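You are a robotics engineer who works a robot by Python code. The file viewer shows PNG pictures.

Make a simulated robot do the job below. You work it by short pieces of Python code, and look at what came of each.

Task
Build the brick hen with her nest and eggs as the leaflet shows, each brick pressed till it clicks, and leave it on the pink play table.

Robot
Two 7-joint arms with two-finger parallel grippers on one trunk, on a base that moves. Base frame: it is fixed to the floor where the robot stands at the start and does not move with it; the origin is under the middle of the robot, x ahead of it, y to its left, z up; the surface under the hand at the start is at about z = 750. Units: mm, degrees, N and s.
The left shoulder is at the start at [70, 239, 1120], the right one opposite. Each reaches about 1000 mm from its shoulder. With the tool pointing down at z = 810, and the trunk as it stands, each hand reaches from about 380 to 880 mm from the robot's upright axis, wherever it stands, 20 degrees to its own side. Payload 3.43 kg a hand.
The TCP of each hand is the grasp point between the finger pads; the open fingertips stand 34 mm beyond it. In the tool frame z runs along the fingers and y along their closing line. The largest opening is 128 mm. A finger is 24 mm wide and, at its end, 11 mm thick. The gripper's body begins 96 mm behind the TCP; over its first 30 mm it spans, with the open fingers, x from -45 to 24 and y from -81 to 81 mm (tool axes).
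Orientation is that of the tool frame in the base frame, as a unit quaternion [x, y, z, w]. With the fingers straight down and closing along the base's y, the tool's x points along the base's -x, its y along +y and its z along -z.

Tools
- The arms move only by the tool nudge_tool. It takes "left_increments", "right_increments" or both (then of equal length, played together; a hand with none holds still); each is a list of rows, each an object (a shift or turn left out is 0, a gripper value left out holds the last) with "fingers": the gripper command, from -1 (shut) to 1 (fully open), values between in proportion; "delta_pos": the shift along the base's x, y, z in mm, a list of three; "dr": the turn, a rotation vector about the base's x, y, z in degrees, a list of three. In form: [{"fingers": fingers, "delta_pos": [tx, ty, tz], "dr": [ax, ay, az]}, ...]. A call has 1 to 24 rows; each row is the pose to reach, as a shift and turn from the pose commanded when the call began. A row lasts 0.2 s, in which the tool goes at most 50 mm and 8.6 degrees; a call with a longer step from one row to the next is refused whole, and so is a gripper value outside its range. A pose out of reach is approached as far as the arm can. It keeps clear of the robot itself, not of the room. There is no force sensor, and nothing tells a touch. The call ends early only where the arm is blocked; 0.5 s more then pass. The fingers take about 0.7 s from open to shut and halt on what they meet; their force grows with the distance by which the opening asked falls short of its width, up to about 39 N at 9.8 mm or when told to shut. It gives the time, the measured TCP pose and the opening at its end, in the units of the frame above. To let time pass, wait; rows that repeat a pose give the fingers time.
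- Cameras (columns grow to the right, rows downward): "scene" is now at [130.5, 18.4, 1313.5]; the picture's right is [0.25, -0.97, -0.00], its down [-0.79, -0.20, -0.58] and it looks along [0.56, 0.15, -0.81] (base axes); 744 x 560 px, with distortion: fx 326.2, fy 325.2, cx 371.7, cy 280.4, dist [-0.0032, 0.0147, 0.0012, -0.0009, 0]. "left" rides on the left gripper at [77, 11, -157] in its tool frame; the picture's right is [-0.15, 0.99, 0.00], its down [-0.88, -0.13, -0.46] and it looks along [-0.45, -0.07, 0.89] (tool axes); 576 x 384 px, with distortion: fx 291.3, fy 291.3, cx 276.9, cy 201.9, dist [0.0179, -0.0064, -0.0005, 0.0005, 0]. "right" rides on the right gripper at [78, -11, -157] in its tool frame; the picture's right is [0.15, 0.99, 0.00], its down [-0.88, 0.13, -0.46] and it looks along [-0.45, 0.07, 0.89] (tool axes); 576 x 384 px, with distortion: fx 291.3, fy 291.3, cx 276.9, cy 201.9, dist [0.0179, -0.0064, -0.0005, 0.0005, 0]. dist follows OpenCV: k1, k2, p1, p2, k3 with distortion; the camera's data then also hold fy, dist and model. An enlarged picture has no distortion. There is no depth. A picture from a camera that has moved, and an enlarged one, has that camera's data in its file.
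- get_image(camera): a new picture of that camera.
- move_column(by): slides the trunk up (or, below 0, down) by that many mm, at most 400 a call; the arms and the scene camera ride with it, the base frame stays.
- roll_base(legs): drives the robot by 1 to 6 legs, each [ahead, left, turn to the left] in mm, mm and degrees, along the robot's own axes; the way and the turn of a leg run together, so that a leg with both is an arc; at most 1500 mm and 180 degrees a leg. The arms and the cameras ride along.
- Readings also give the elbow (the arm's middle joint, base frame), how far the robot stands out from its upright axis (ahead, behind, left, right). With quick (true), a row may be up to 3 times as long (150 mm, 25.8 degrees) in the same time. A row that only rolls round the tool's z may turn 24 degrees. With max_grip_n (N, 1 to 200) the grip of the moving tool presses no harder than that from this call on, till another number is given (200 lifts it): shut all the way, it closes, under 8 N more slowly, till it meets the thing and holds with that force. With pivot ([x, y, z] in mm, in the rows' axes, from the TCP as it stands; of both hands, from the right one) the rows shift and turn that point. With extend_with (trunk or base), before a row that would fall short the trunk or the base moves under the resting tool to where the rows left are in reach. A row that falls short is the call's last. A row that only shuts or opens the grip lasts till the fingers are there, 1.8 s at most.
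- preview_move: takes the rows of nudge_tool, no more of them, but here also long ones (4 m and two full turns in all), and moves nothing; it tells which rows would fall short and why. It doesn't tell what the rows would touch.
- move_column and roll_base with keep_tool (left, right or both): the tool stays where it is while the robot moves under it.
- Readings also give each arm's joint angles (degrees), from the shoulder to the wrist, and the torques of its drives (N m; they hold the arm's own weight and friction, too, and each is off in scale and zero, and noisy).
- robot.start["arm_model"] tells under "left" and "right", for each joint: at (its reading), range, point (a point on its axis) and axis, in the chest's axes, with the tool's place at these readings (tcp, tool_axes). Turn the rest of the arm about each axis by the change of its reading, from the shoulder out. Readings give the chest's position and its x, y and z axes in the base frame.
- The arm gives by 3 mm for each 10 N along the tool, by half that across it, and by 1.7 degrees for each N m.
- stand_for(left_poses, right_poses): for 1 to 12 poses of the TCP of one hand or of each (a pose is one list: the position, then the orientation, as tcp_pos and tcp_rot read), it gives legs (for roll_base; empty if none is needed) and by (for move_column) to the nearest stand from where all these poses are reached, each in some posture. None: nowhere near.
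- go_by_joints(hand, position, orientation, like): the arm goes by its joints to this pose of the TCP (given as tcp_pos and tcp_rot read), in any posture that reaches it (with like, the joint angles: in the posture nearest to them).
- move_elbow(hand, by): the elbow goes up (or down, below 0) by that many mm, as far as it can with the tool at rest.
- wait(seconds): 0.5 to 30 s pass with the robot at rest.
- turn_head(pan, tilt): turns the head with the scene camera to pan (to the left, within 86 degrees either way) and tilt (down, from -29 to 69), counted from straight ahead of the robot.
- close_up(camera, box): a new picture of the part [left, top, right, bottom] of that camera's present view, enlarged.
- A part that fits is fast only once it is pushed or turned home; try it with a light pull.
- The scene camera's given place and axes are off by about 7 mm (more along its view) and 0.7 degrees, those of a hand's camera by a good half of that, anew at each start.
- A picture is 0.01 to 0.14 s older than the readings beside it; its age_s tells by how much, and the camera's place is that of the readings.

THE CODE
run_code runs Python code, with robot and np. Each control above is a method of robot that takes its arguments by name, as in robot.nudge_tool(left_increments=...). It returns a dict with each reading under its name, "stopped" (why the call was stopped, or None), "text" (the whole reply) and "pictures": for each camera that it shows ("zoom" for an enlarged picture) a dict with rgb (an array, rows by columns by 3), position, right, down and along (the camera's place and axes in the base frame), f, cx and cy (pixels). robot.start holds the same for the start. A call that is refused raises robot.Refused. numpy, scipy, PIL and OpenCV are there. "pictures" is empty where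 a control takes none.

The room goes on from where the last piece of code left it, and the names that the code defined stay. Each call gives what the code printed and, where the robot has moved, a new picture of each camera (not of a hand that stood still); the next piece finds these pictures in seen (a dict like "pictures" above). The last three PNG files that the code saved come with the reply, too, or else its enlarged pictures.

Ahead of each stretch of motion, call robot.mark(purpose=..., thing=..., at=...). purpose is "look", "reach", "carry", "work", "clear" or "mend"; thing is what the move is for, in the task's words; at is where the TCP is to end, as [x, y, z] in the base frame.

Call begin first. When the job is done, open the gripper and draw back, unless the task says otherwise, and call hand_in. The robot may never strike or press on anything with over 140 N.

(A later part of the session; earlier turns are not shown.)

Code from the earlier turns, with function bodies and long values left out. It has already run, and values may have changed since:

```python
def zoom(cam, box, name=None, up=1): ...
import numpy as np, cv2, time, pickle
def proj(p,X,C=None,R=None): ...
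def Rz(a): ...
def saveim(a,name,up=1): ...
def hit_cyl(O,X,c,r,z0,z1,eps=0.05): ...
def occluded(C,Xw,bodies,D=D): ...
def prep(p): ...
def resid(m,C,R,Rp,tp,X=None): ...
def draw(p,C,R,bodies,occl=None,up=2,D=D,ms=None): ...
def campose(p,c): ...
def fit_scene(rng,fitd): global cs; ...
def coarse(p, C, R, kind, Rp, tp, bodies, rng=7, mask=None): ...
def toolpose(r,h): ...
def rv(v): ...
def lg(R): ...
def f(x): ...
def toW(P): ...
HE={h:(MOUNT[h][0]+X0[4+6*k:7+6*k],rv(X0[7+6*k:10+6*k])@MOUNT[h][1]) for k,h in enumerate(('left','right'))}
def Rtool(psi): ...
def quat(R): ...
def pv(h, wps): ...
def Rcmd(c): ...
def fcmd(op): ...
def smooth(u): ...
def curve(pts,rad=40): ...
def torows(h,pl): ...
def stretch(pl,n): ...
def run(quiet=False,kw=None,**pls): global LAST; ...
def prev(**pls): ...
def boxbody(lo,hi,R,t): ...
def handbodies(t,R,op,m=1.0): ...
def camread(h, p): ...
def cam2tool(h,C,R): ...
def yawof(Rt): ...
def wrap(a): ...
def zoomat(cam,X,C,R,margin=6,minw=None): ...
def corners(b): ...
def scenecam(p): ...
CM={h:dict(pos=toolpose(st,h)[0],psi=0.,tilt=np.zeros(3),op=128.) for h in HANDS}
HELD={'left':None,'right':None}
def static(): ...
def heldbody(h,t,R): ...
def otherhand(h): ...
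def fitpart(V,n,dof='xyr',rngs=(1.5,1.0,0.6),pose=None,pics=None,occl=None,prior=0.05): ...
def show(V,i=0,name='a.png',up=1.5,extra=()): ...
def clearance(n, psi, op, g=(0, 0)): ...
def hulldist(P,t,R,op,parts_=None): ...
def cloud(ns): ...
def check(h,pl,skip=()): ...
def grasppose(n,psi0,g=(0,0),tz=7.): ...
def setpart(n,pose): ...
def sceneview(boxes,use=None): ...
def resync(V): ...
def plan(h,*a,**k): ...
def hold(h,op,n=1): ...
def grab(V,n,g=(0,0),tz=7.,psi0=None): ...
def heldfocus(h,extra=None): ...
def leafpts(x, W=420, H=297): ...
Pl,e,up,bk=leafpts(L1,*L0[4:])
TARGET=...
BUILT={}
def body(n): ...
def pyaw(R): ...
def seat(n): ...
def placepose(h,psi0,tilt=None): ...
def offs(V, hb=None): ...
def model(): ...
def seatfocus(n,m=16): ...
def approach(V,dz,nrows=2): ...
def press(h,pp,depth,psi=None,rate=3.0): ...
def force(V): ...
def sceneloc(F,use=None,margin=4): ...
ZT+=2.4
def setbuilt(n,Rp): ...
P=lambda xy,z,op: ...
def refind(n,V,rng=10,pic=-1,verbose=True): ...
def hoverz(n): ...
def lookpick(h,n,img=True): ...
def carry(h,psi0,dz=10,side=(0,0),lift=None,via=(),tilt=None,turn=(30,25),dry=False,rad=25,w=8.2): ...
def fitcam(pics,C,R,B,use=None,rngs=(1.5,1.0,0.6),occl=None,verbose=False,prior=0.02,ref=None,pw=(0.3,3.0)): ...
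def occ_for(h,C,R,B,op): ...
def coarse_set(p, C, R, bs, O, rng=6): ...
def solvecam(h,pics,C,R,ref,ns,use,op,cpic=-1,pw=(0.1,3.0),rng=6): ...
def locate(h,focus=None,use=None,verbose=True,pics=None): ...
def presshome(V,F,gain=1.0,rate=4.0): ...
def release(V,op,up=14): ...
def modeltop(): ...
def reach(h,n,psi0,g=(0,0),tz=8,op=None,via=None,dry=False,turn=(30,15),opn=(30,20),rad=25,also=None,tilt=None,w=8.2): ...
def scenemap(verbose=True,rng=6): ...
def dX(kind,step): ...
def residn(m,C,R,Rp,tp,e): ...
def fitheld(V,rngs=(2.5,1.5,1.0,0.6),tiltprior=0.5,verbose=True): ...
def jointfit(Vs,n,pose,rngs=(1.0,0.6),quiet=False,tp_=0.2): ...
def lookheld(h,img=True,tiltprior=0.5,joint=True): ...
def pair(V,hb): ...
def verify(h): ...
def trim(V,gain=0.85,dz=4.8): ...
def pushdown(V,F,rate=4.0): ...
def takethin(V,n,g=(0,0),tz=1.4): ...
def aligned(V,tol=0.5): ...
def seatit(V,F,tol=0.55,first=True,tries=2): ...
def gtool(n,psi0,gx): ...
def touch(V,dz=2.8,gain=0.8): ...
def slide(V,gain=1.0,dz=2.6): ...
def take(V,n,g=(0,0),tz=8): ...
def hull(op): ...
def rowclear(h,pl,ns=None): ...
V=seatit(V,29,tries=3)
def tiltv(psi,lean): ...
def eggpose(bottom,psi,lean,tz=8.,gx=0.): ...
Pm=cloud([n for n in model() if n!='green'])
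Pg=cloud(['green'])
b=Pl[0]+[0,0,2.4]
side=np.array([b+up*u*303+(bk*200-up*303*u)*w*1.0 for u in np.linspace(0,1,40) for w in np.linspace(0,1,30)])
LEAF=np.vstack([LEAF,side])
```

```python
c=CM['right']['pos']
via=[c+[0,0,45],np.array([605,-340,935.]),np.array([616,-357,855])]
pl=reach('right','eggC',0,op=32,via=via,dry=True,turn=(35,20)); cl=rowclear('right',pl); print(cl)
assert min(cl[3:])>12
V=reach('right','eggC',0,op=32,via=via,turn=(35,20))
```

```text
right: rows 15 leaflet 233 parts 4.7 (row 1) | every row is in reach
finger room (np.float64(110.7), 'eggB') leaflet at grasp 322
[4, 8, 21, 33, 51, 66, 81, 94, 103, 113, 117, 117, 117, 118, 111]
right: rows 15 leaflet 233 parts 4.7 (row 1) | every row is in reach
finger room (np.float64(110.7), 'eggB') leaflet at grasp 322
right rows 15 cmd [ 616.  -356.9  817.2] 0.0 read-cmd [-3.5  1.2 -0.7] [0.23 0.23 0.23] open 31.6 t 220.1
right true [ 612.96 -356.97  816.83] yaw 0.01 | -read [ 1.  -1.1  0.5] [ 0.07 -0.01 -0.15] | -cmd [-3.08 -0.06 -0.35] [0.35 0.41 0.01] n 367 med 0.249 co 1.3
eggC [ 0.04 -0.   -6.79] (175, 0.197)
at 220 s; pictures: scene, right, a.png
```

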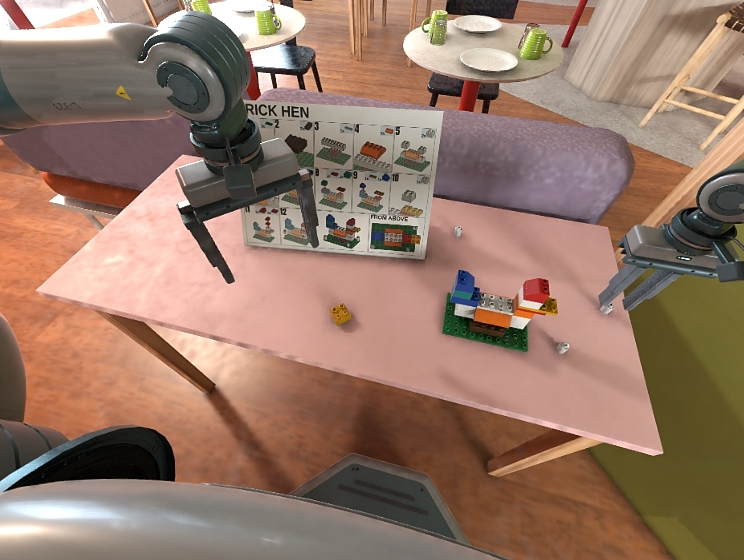

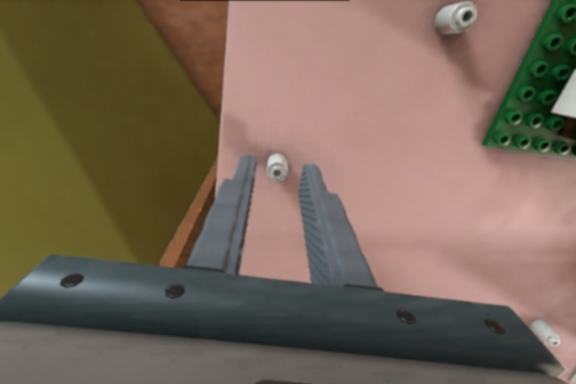

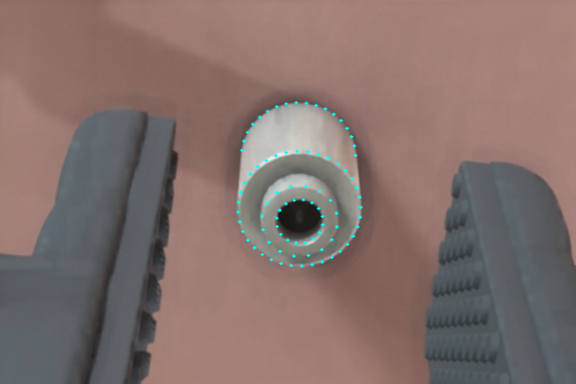

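```python
def audit(name='b.png'):
    VS=scenemap(); F=np.vstack([corners(body(n)) for n in model()])
    VS=sceneloc(F,use=['green']); out=[]
    for n in BUILT:
        pose,dv,q=fitpart(VS,n,dof='z',rngs=(1.5,1,0.6)); out.append('%s %.2f(%d)'%(n,pose[1][2]-seat(n)[0][2],q[0]))
    print('; '.join(out)); saveim(VS['pics'][0]['rgb'],name,1.5); return VS
VS=audit()
V=take(V,'eggC',(0,0),8.5)
show(V,0,'a.png',1.0,[heldbody('right',V['t'],V['Rt'])])
pp,psi=placepose('right',0); c=CM['right']['pos']
pl=plan('right',[c+[0,0,70],np.array([500,-330,880.]),np.array([440,-230,885.]),np.array([450,-70,875.]),pp+[-8,0,40],pp+[-2,0,12]],0,rad=45); check('right',pl); print(rowclear('right',pl))
```

```text
scene [-0.1  0.5 -0.3] [-0.03 -0.01 -0.04]
refind green [-0.61  1.67  0.23] (3875, 0.134) 2.1
brownB 0.22(387); brownA 0.20(327); long 0.08(373); wingL 0.41(125); wingR 0.30(497); whiteM 0.18(155); whiteL 1.00(205); wplate 0.13(963); orange 0.20(277); blue 1.16(609); red3 0.36(329); teal 1.67(343); yplate 0.37(659); bslope 1.81(629); whiteR 0.49(343); red2 0.11(253); rslope 0.05(587)
right rows 5 cmd [ 616.1 -356.9  792.5] 0.0 read-cmd [-1.1 -0.8 -0.1] [ 0.34 -0.11  0.11] open 14.2 t 221.7
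right true [ 615.63 -357.03  791.81] yaw -0.0 | -read [0.9 0.6 0.2] [ 0.01 -0.    0.02] | -cmd [-0.45 -0.12 -0.67] [ 0.34 -0.02 -0.01] n 61 med 0.128 co 1.68
held eggC chg [ 0.48  0.07 -0.02 -0.1   0.5   0.   -0.19  0.    0.08] n 64 med 0.071 | z -0.68 tilt [ 0.48 -0.24] | in tool [-0.39  0.06 42.52]
right: rows 15 leaflet 170 parts 12.7 (row 15) held [129, 131, 117, 96, 82, 71, 60, 59, 63, 57, 53, 43, 30, 20, 8] | every row is in reach
[101, 113, 114, 102, 90, 67, 50, 48, 54, 54, 53, 42, 21, 15, 12]
at 222 s; pictures: scene, right, b.png, a.png
```

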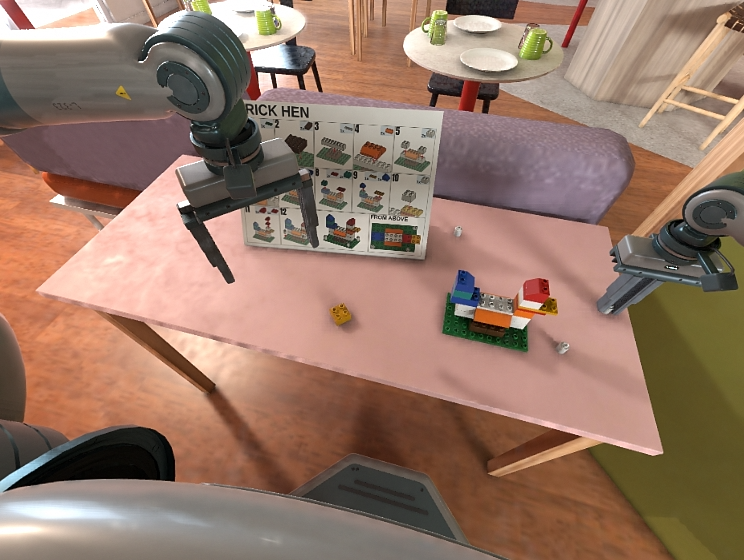

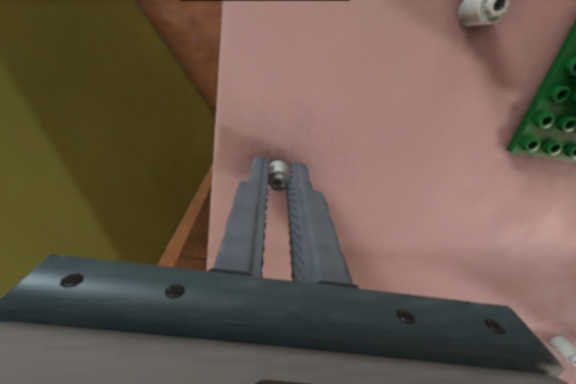

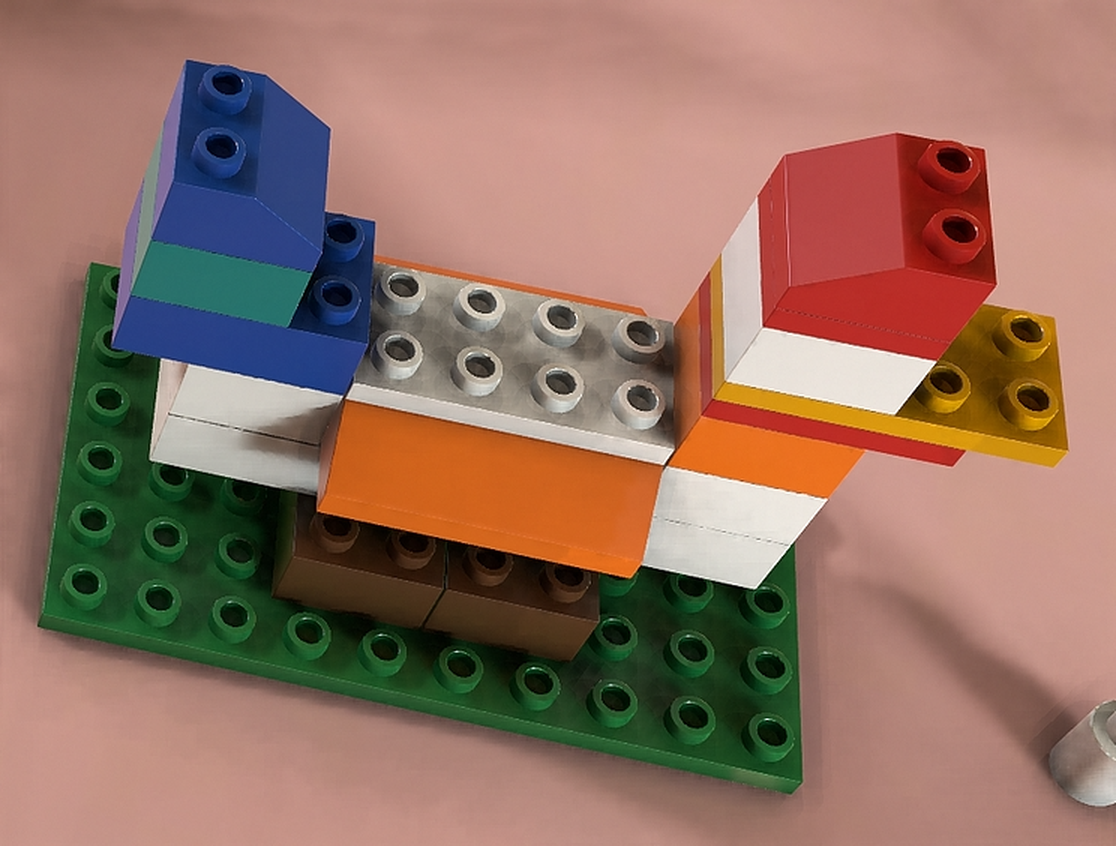

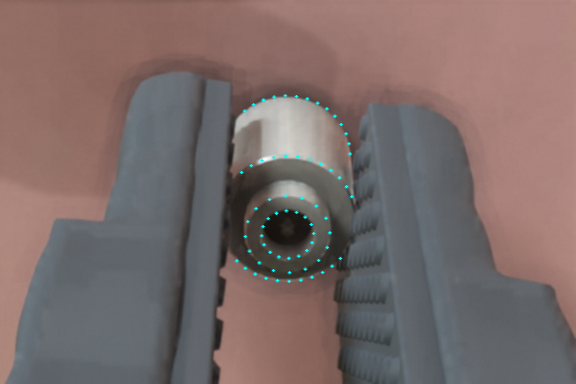

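```python
Rg,tg=body('green')[1:]
p=seen['scene']; C,R=scenecam(p)
def zp(X,Y,Z,w=40):
    u=proj(p,tg+Rg@[X,Y,Z],C,R)[0]; return zoom('scene',[u[0]-w/2,u[1]-w*0.376,u[0]+w/2,u[1]+w*0.376])
z1=zp(-50,-16,55,36); z2=zp(50,-16,60,36); z3=zp(-62,-16,95,36); z4=zp(50,-16,110,36)
saveim(np.vstack([np.hstack([z1['rgb'],z2['rgb']]),np.hstack([z3['rgb'],z4['rgb']])]),'a.png')
```

```text
at 222 s; pictures: a.png
```

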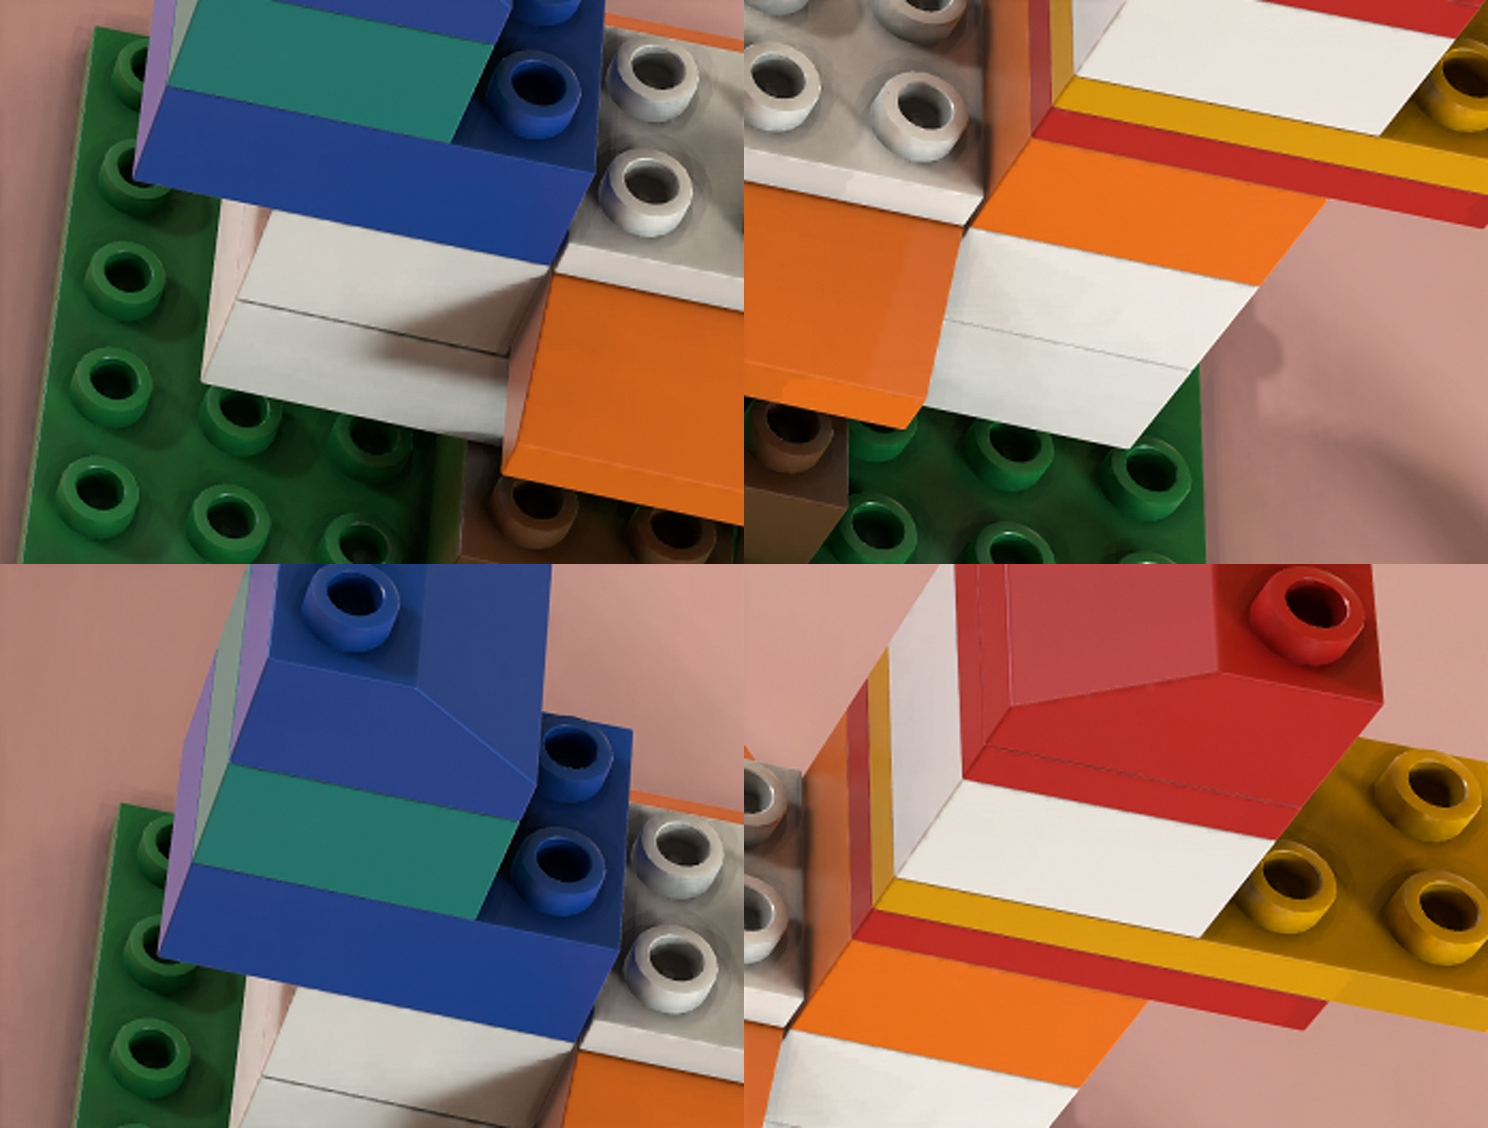

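```python
robot.mark(purpose='carry',thing='white egg',at=pp.tolist())
run(right=pl)
V=lookheld('right')
```

```text
right rows 15 cmd [487.2 -48.7 810.9] 0.0 read-cmd [2.  1.2 0.3] [0.   0.11 0.11] open 14.2 t 225.1
right true [488.98 -47.12 812.1 ] yaw 0.05 | -read [-0.6  1.5 -0.6] [ 0.03 -0.2   0.15] | -cmd [1.74 1.59 1.2 ] [-0.03 -0.06  0.05] n 1529 med 0.185 co 1.65
>> eggC off seat: i -1.55 j -0.16 z 13.15 yaw 0.09 tilt(i,j) [-0.16  0.58]
== eggC joint: i -1.40 j -0.80 z 14.78 yaw 0.32 tilt(i,j) [-0.26  0.44] n [66, 66, 53, 53]
in tool [ 0.19 -0.1  40.94]
at 225 s; pictures: scene, right, a.png
```

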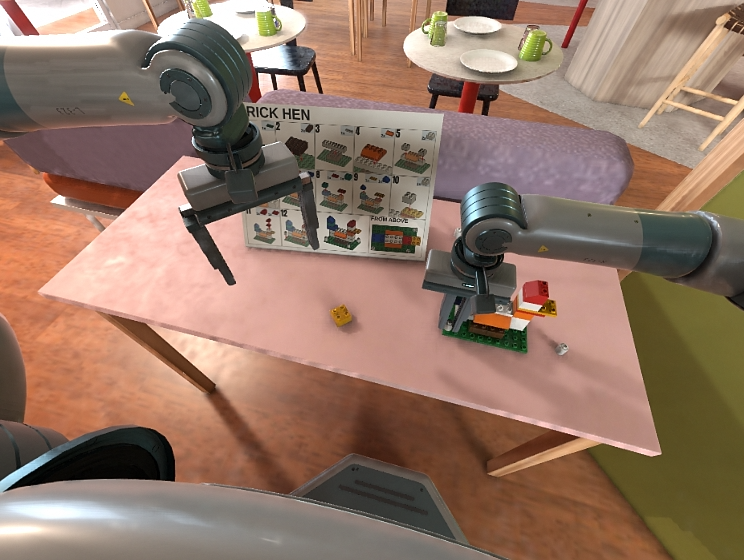

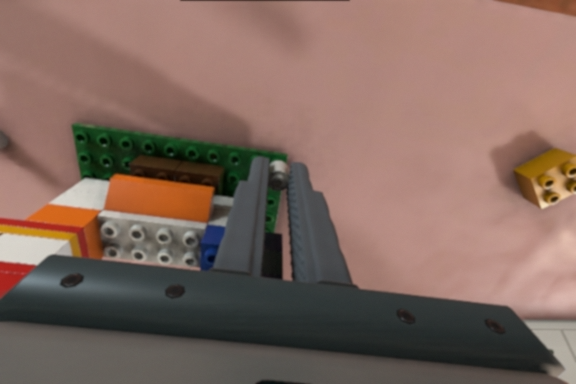

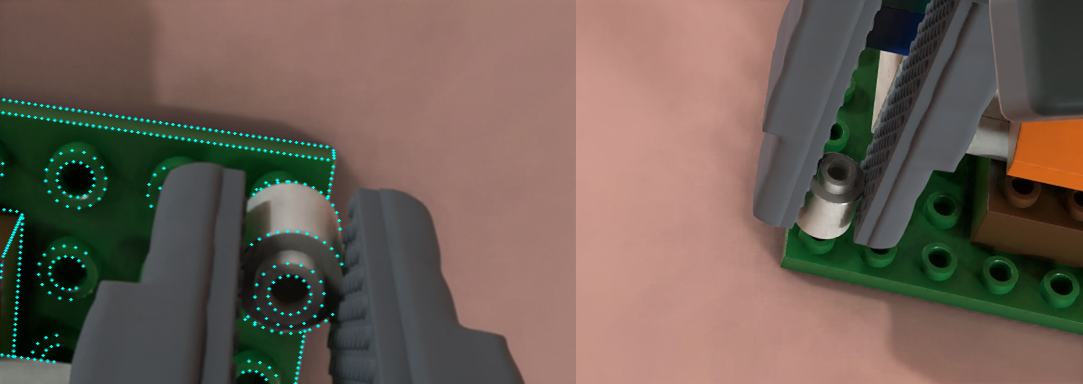

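```python
def eggfix(V,zt):
    # keep the egg's known depth in the grip: slide the hand camera's estimate along its line of sight
    h=V['h']; k,Rp,tp=fitheld(V,tiltprior=1.0,verbose=False); v=HELD[h]
    c=v['t']+v['R']@[0,0,19.2]; d=c-HE[h][0]; c2=c+d*(zt-v['t'][2])/d[2]; v['t']=v['t']+(c2-c)
    V['off']=offs(V); print('in tool',v['t'].round(2)); return V
ZE=41.8
_lookheld=lookheld
def lookheld(h,**k):
    V=_lookheld(h,**k)
    return eggfix(V,ZE) if HELD[h]['n'].startswith('egg') else V
V=eggfix(V,ZE)
V=touch(V,3.0)
```

```text
>> eggC off seat: i -1.48 j -0.43 z 13.92 yaw 0.32 tilt(i,j) [-0.23  0.46]
in tool [-1.70e-01 -2.00e-02  4.18e+01]
right rows 3 cmd [489.4 -48.3 801.2] 0.1 read-cmd [-1.3 -0.1  0.6] [-0.    0.11  0.06] open 14.2 t 225.8
right true [488.11 -48.36 801.96] yaw 0.07 | -read [-0.7  0.5 -0.1] [-0.02 -0.23  0.12] | -cmd [-1.25 -0.03  0.78] [-0.03 -0.1   0.02] n 1254 med 0.196 co 1.66
>> eggC off seat: i -0.27 j -1.24 z 3.69 yaw 0.34 tilt(i,j) [-0.17  0.48]
== eggC joint: i -0.16 j -1.66 z 4.76 yaw 0.43 tilt(i,j) [-0.23  0.3 ] n [66, 65, 54, 54]
in tool [ 0.21 -0.11 40.82]
>> eggC off seat: i -0.26 j -1.24 z 3.78 yaw 0.43 tilt(i,j) [-0.2   0.34]
in tool [-0.21 -0.   41.8 ]
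give 0.78 mm ~ 3 N
at 226 s; pictures: scene, right, a.png
```

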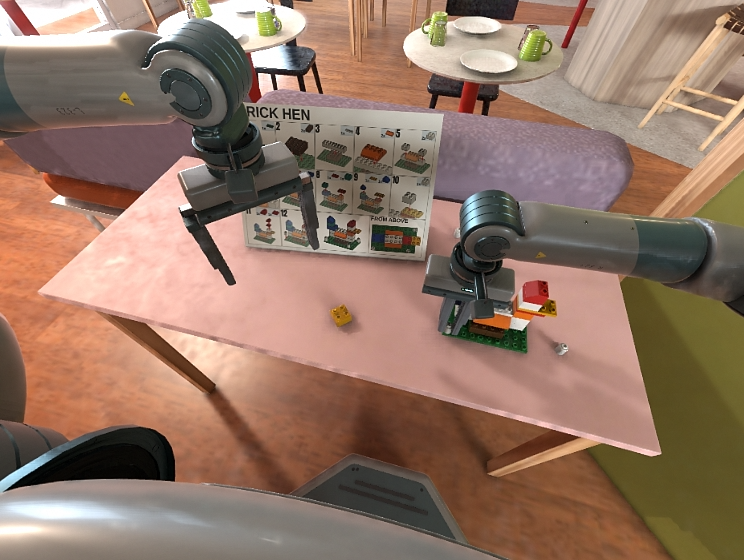

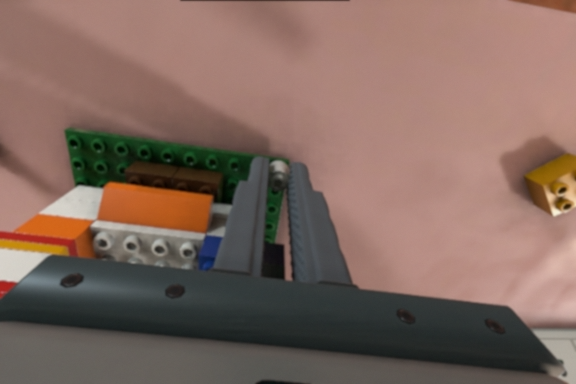

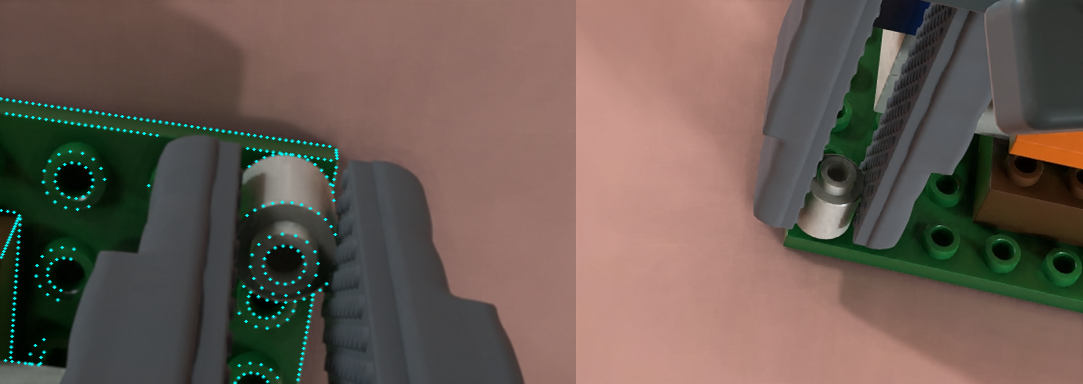

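```python
ZE=41.5; V=eggfix(V,ZE); print('hand z',V['t'][2])
V=seatit(V,14,first=False,tries=3)
```

```text
>> eggC off seat: i -0.25 j -1.39 z 4.08 yaw 0.43 tilt(i,j) [-0.18  0.38]
in tool [-6.00e-02 -2.00e-02  4.15e+01]
hand z 801.9550708401944
right rows 1 cmd [490.7 -48.6 800.5] 0.0 read-cmd [-1.2  1.1 -0.8] [-0.11  0.23 -0.04] open 14.2 t 226.4
right true [489.51 -48.34 799.78] yaw 0.14 | -read [-0.2  0.6  1. ] [-0.02 -0.31  0.15] | -cmd [-1.16  0.23 -0.7 ] [-0.1   0.01  0.1 ] n 1267 med 0.178 co 1.66
>> eggC off seat: i -0.22 j -0.06 z 1.81 yaw 0.50 tilt(i,j) [-0.22  0.55]
== eggC joint: i -0.13 j -0.31 z 2.51 yaw -0.37 tilt(i,j) [-0.37  0.41] n [66, 65, 54, 54]
in tool [ 0.19 -0.11 40.89]
>> eggC off seat: i -0.19 j -0.06 z 1.90 yaw -0.37 tilt(i,j) [-0.31  0.45]
in tool [-0.06 -0.05 41.5 ]
give -0.70 mm ~ -2 N
right rows 2 cmd [490.7 -48.6 793.7] 0.0 read-cmd [-0.9 -1.3  4.2] [-0.    0.11 -0.04] open 14.2 t 227.0
right true [489.41 -48.43 797.8 ] yaw 0.22 | -read [-0.4  1.2 -0.1] [ 0.04 -0.29  0.26] | -cmd [-1.26  0.14  4.12] [-0.01 -0.12  0.18] n 1239 med 0.177 co 1.66
>> eggC off seat: i -0.13 j 0.12 z -0.31 yaw -0.29 tilt(i,j) [-0.27  0.09]
== eggC joint: i -0.09 j -0.41 z 0.80 yaw -0.03 tilt(i,j) [-0.19  0.11] n [65, 66, 53, 53]
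in tool [ 0.28 -0.12 40.62]
>> eggC off seat: i -0.18 j -0.03 z -0.08 yaw -0.03 tilt(i,j) [-0.13  0.12]
in tool [-1.00e-01 -3.00e-02  4.15e+01]
give 4.12 mm ~ 14 N
hand went down 1.98
at 227 s; pictures: scene, right, a.png
```

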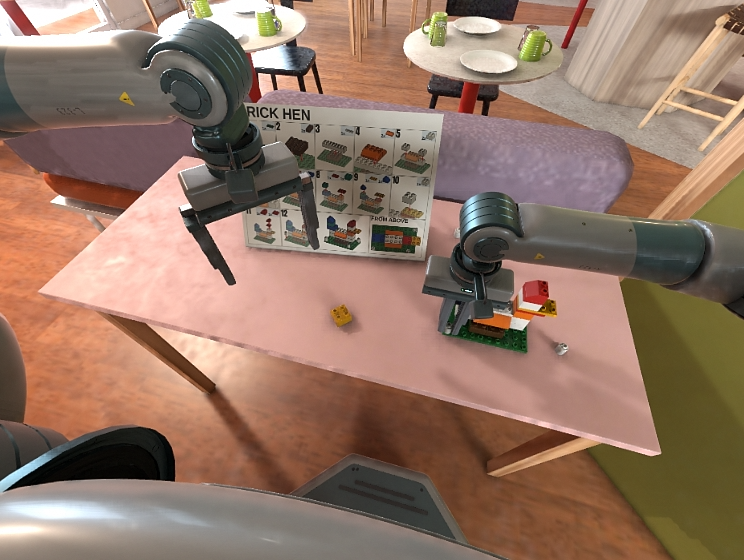

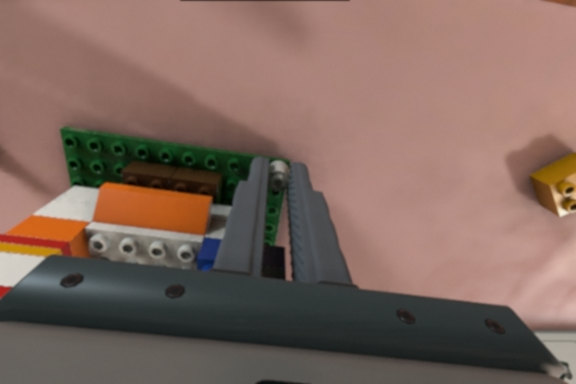

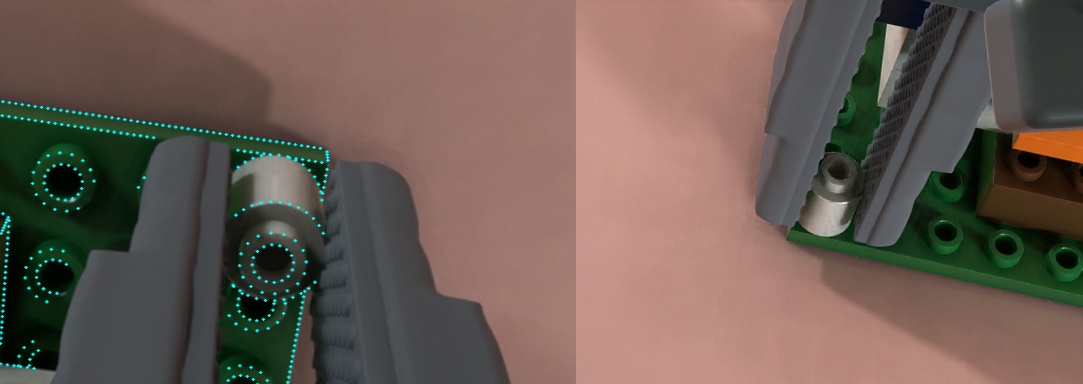

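```python
release(V,26)
Rg,tg=body('green')[1:]
W=lambda X,Y,Z: tg+Rg@[X,Y,Z]
c=CM['right']['pos']; hv=W(-22,0,87.2+34+12)
pl=plan('right',[c+[-4,0,40],W(-40,-62,87.2+34+22),W(-20,-30,87.2+34+24),hv],-90,op=0,turn=(42,25),opn=(45,20),rad=20)
check('right',pl); cl=rowclear('right',pl); print(cl)
saveim(np.zeros((8,8,3)),'a.png')
```

```text
right: rows 15 leaflet 162 parts 5.2 (row 1) | every row is in reach
[5, 12, 12, 13, 12, 12, 12, 15, 18, 21, 20, 13, 11, 12, 12]
at 228 s; pictures: scene, right, a.png
```

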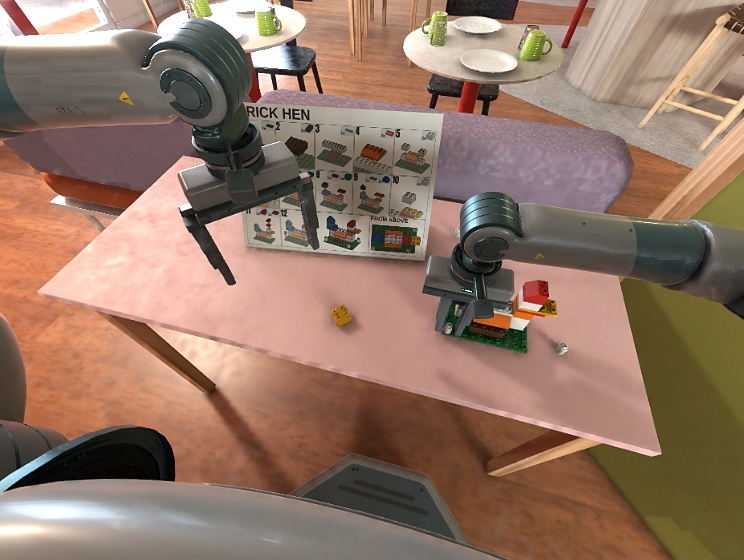

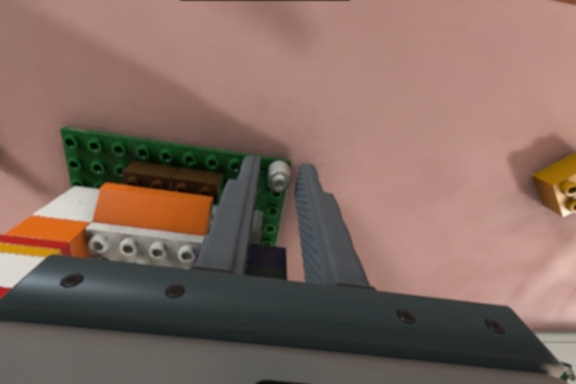

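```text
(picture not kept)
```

```python
hv=W(-21,0,87.2+34+12)
pl=plan('right',[c+[-8,0,42],W(-40,-70,87.2+34+22),W(-14,-30,87.2+34+24),hv],-90,op=0,turn=(48,25),opn=(80,25),rad=20)
cl=rowclear('right',pl); print(cl); assert min(cl[1:])>=11
robot.mark(purpose='mend',thing='seam under the tail',at=W(-31,0,87.2+34).tolist())
run(right=pl)
V=locate('right',[corners(body('blue'))],use=model()); print('tip in plate frame',((V['t']+34*V['Rt'][:,2]-tg)@Rg).round(1))
show(V,0,'a.png',1.2)
```

```text
[5, 12, 15, 20, 19, 19, 19, 22, 23, 23, 22, 16, 16, 16, 12]
right rows 15 cmd [529.6 -99.7 883.2] -90.0 read-cmd [-0.8 -0.5 -1.1] [0.   0.   0.16] open 0.0 t 231.6
right true [528.36 -98.96 881.83] yaw -89.73 | -read [ 0.6  1.8 -0.6] [ 0.03 -0.22  0.23] | -cmd [-1.22  0.73 -1.35] [ 0.06 -0.34  0.27] n 2360 med 0.212 co 1.48
tip in plate frame [-21.8  -1.   97.9]
at 232 s; pictures: scene, right, a.png
```

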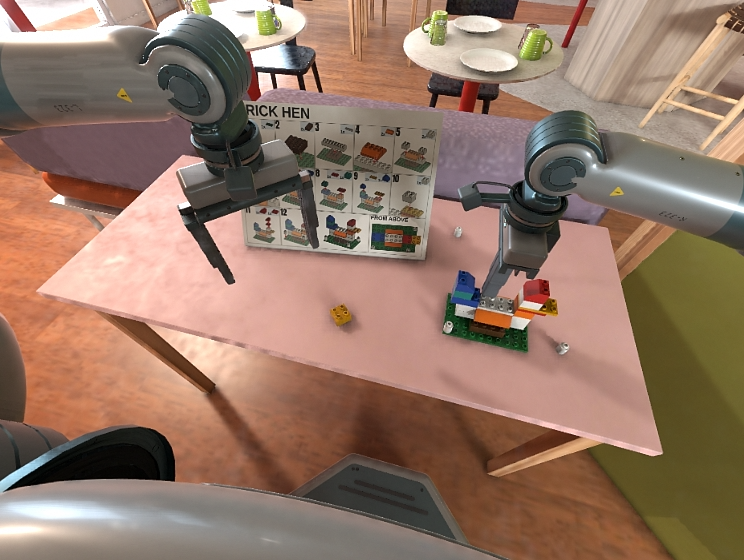

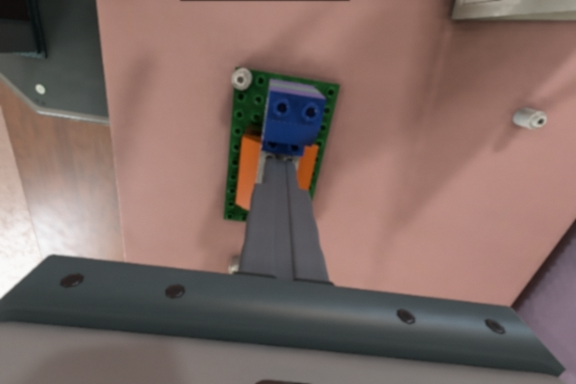

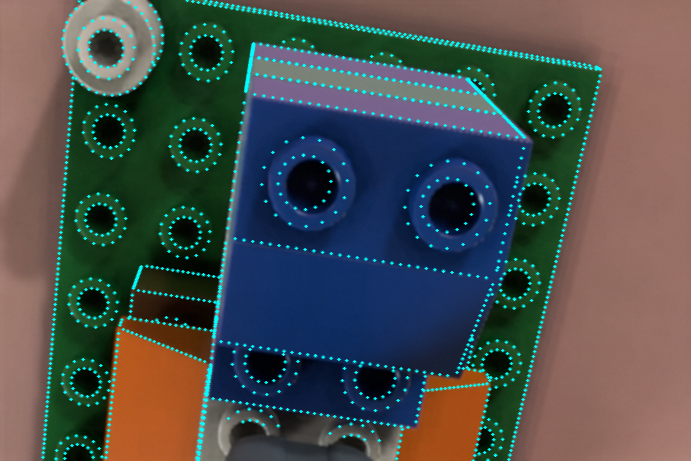

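```python
V['nf']=1
def tailcheck(V,ns=('bslope','teal','blue')):
    VS=sceneloc(np.vstack([corners(body('bslope')),corners(body('whiteL'))]),use=['green','brownA','brownB','long','wplate','wingR'])
    for n in ns: jointfit([V,VS],n,body(n)[1:],rngs=(1.5,1,0.6))
    p=VS['pics'][0]; return VS
VS=tailcheck(V)
resync(V); c=CM['right']; tp=W(-32.5,-1,87.2+34)
robot.mark(purpose='work',thing='seam under the tail',at=tp.tolist())
P=lambda p: dict(c,pos=np.array(p,float))
run(right=[P((c['pos']+tp)/2+[0,0,0]),P(tp+[0,0,3.5]),P(tp+[0,0,1]),P(tp-[0,0,2.5]),P(tp-[0,0,6]),P(tp-[0,0,9.6])])
V=locate('right',[corners(body('blue'))],use=['green','brownA','brownB','long','wplate','wingR','wingL','eggC']); V['nf']=1; force(V); print('tip in plate frame',((V['t']+34*V['Rt'][:,2]-body('green')[2])@body('green')[1]).round(1))
VS=tailcheck(V)
p=robot.get_image(camera='scene')['pictures']['scene']; C,R=scenecam(p); Rg,tg=body('green')[1:]
z1b=zp(-50,-16,55,36); saveim(np.hstack([z1['rgb'],z1b['rgb']]),'a.png')
```

```text
== bslope joint: i -0.09 j 0.00 z 1.22 yaw 0.10 tilt(i,j) [0.12 1.72] n [317, 312, 312]
== teal joint: i -0.17 j -0.26 z 1.63 yaw -0.11 tilt(i,j) [-0.15  0.78] n [141, 159, 159]
== blue joint: i -0.24 j -0.26 z 0.90 yaw 0.00 tilt(i,j) [0.35 1.3 ] n [247, 249, 249]
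right rows 6 cmd [528.6 -88.2 861.6] -89.7 read-cmd [-0.1 -1.3  9.2] [ 0.08 -0.08  0.05] open 0.0 t 233.0
right true [529.38 -87.68 871.46] yaw -89.59 | -read [ 1.4  2.3 -0.5] [0.14 0.16 0.21] | -cmd [0.79 0.5  9.88] [0.44 0.04 0.13] n 1682 med 0.184 co 1.54
give 9.88 mm ~ 33 N
tip in plate frame [-33.3  -0.2  87.5]
== bslope joint: i 0.24 j 0.49 z -0.57 yaw 0.23 tilt(i,j) [-0.1   0.51] n [257, 254, 254]
== teal joint: i 0.03 j 0.33 z 0.41 yaw 0.14 tilt(i,j) [-0.09  0.17] n [86, 103, 103]
== blue joint: i -0.06 j 0.23 z -0.42 yaw 0.13 tilt(i,j) [0.41 0.52] n [108, 143, 143]
at 233 s; pictures: scene, right, a.png
```

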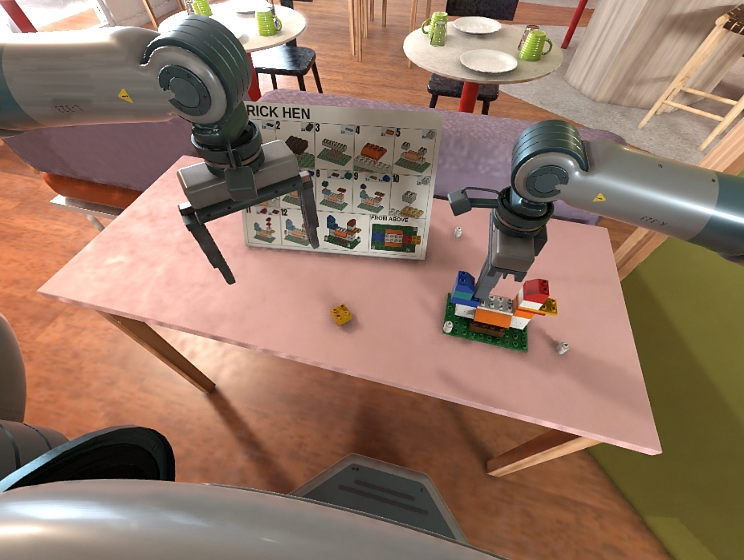

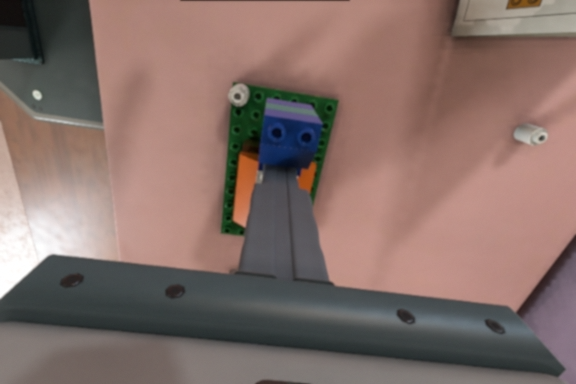

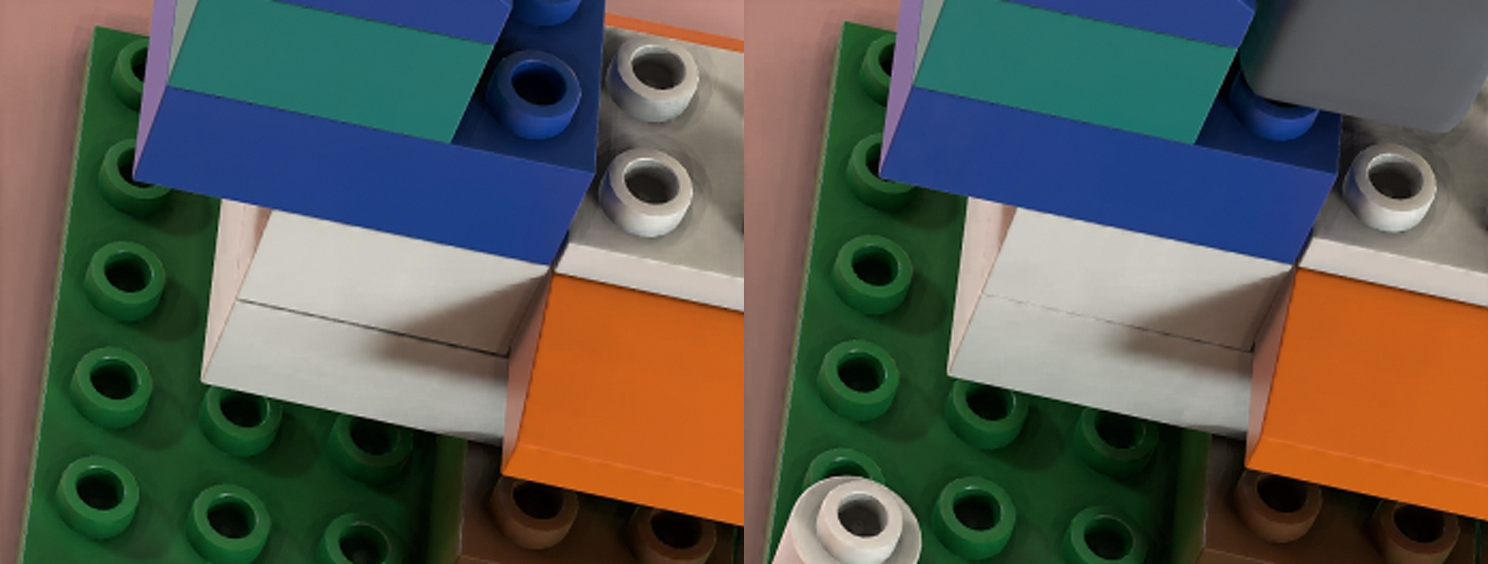

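```python
psiA,leanA=-95,22
gp,RgA=eggpose(body('eggA')[2],psiA,leanA,9,1)
c=CM['right']['pos']; hv=gp+[0,0,30]
pl=plan('right',[c+[0,-5,38],np.array([600,-100,905.]),hv+[-15,-10,45],hv],psiA,op=32,tilt=tiltv(psiA,leanA),turn=(60,45),opn=(80,30),rad=22)
check('right',pl); print(rowclear('right',pl)); print([round(hulldist(LEAF,q['pos'],Rcmd(q),32)) for q in pl], hulldist(LEAF,gp,RgA,32))
saveim(np.zeros((8,8,3)),'a.png')
```

```text
right: rows 10 leaflet 50 parts 0.0 (row 1) | every row is in reach
[0, 6, 12, 34, 67, 95, 109, 127, 137, 138]
[166, 169, 151, 128, 102, 86, 72, 63, 55, 50] 46.41710502553586
at 233 s; pictures: scene, a.png
```

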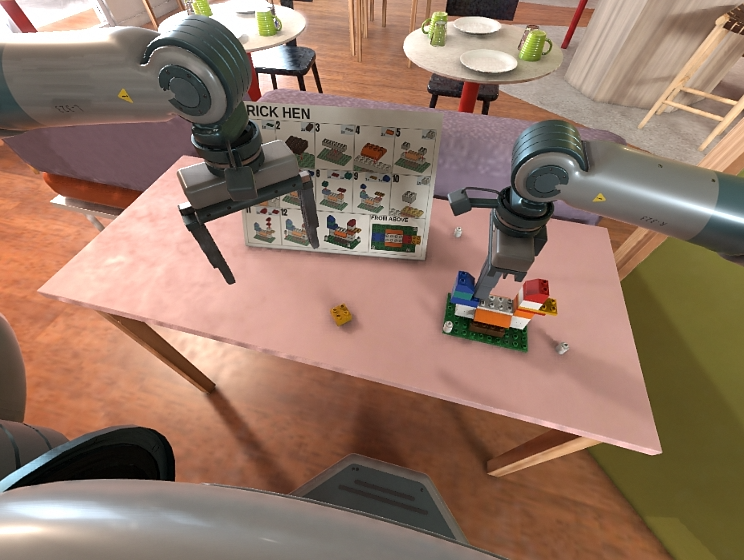

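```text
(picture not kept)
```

```python
pl=plan('right',[c+[0,0,22],c+[12,-8,46],np.array([610,-100,905.]),hv+[-15,-10,45],hv],psiA,op=32,tilt=tiltv(psiA,leanA),turn=(70,45),opn=(90,30),rad=[8,15,25,22],v0=8)
print(rowclear('right',pl))
robot.mark(purpose='reach',thing='white egg',at=gp.tolist())
run(right=pl)
V=lookpick('right','eggA')
```

```text
[0, 4, 11, 29, 63, 92, 107, 126, 136, 138]
right rows 10 cmd [759.2 -56.4 820.5] -95.0 read-cmd [-0.9  0.   0.2] [-0.02  0.24 -0.08] open 31.7 t 235.4
right true [760.19 -56.46 819.17] yaw -95.19 | -read [ 2.2  1.1 -0.9] [ 0.02 -0.01  0.01] | -cmd [ 1.04 -0.06 -1.33] [-0.01  0.17 -0.19] n 186 med 0.117 co 1.28
eggA [ 0. -0. -0.] (159, 0.115)
at 235 s; pictures: scene, right, a.png
```

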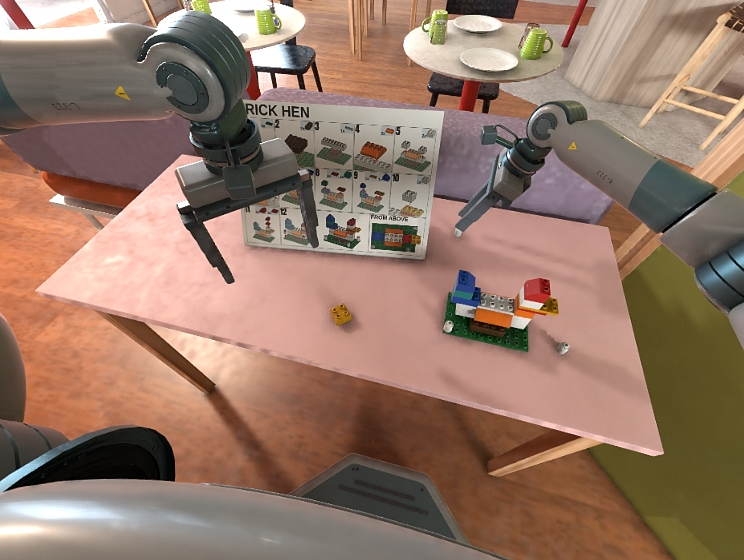

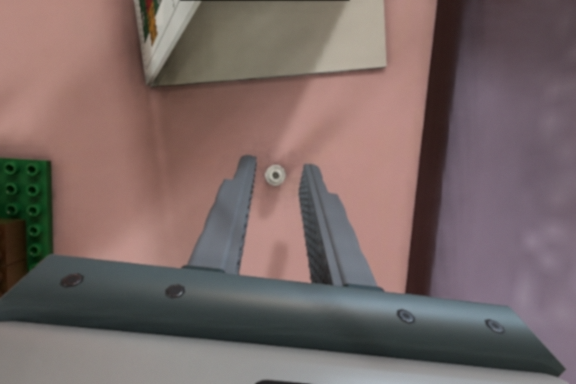

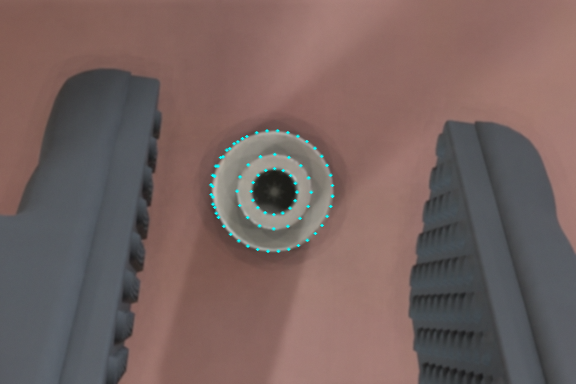

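```python
def takeegg(V,n,psi,lean,tz,gx):
    h=V['h']; assert V['ok']; resync(V); gp,Rt=eggpose(body(n)[2],psi,lean,tz,gx)
    pl=plan(h,[gp],v=16,v0=10,v1=4,acc=5); pl+=[dict(pl[-1]),dict(pl[-1],op=0.)]
    run(**{h:pl}); k,Rp,tp=body(n)
    HELD[h]=dict(n=n,R=Rt.T@Rp,t=(tp-gp)@Rt)
    V=locate(h,[heldfocus(h)]); hb=fitheld(V,tiltprior=1.0)
    k,Rp,tp=hb; c=tp+Rp@[0,0,19.2]; d=c-V['C']; c=c+d*(ZT+19.2-c[2])/d[2]; tp=c-[0,0,19.2]
    HELD[h]['R']=V['Rt'].T; HELD[h]['t']=(tp-V['t'])@V['Rt']; print('on table: in tool',HELD[h]['t'].round(2),'tips over bottom %.1f'%((V['t']+34*V['Rt'][:,2])[2]-ZT))
    show(V,0,'a.png',1.0,[heldbody(h,V['t'],V['Rt'])]); resync(V); return V
V=takeegg(V,'eggA',psiA,leanA,9,1); ZE=HELD['right']['t'][2]
Rg,tg=body('green')[1:]
tl=tiltv(-20,leanA); pp,psi=placepose('right',-20,tl); c=CM['right']['pos']
pl=plan('right',[c+[0,-10,60],np.array([660,-190,865.]),pp+Rg@[4,18,45],pp+Rg@[0,3,13]],psi,tilt=tl,turn=(60,40),rad=30)
check('right',pl); print(rowclear('right',pl))
```

```text
right rows 5 cmd [759.2 -56.4 790.5] -95.0 read-cmd [-1.2 -1.1  1.8] [-0.21  0.22  0.09] open 14.3 t 236.9
right true [758.05 -57.3  791.31] yaw -95.12 | -read [0. 0. 0.] [0. 0. 0.] | -cmd [-1.1  -0.9   0.81] [-0.02  0.19 -0.12] n 1 med 0.0 co 0
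held eggA chg [-0.22 -0.15 -0.01 -0.04 -0.02  0.   -0.03  0.06 -0.04] n 56 med 0.054 | z 0.79 tilt [0.17 0.06] | in tool [-4.46 -0.2  41.92]
on table: in tool [-4.74 -0.09 42.66] tips over bottom 9.8
right: rows 15 leaflet 49 parts 15.3 (row 15) held [174, 176, 166, 152, 140, 129, 120, 109, 100, 90, 78, 60, 38, 20, 9] | every row is in reach
[134, 136, 134, 130, 126, 120, 110, 100, 92, 85, 71, 52, 33, 21, 16]
at 237 s; pictures: scene, right, a.png
```

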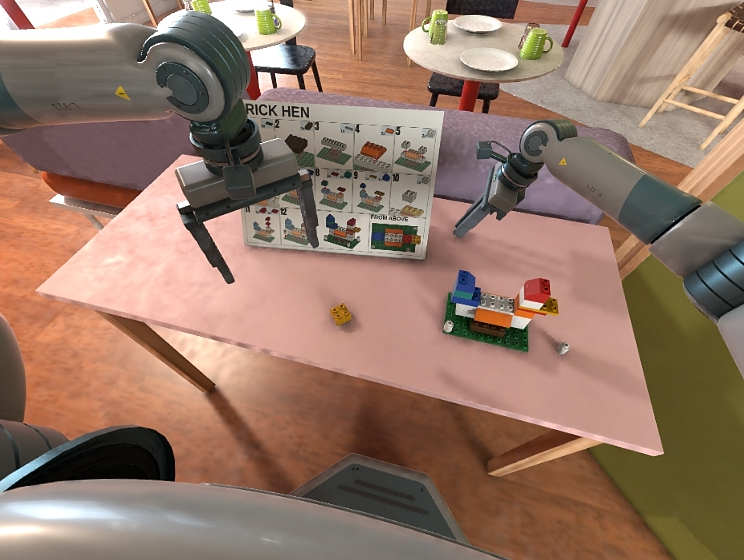

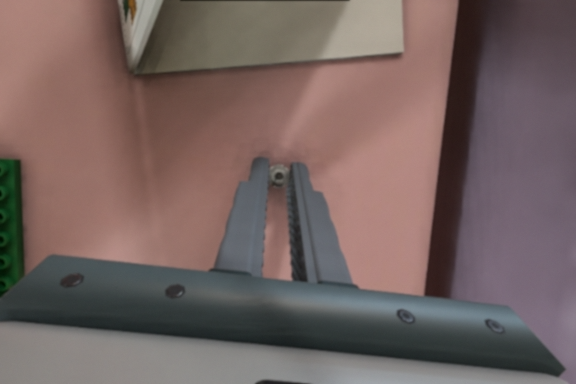

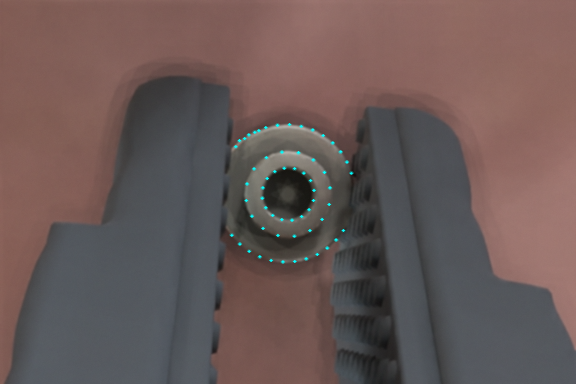

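```python
robot.mark(purpose='carry',thing='white egg',at=pp.tolist())
run(right=pl)
V=lookheld('right',joint=False,tiltprior=1.0)
```

```text
right rows 15 cmd [ 583.4 -196.6  810.7] -20.0 read-cmd [-0.9 -0.1 -2.9] [-0.04  0.03 -0.18] open 14.3 t 240.4
right true [ 581.74 -195.82  808.97] yaw -19.94 | -read [ 0.3  0.4 -0.2] [ 0.19 -0.13  0.22] | -cmd [-1.68  0.78 -1.73] [ 0.14 -0.07  0.06] n 2355 med 0.169 co 1.74
>> eggA off seat: i -0.82 j 1.38 z 11.29 yaw 0.23 tilt(i,j) [ 0.33 -0.06]
in tool [-4.76 -0.14 42.62]
>> eggA off seat: i -0.83 j 1.37 z 11.26 yaw 0.23 tilt(i,j) [ 0.34 -0.03]
in tool [-4.76 -0.14 42.66]
at 240 s; pictures: scene, right, a.png
```

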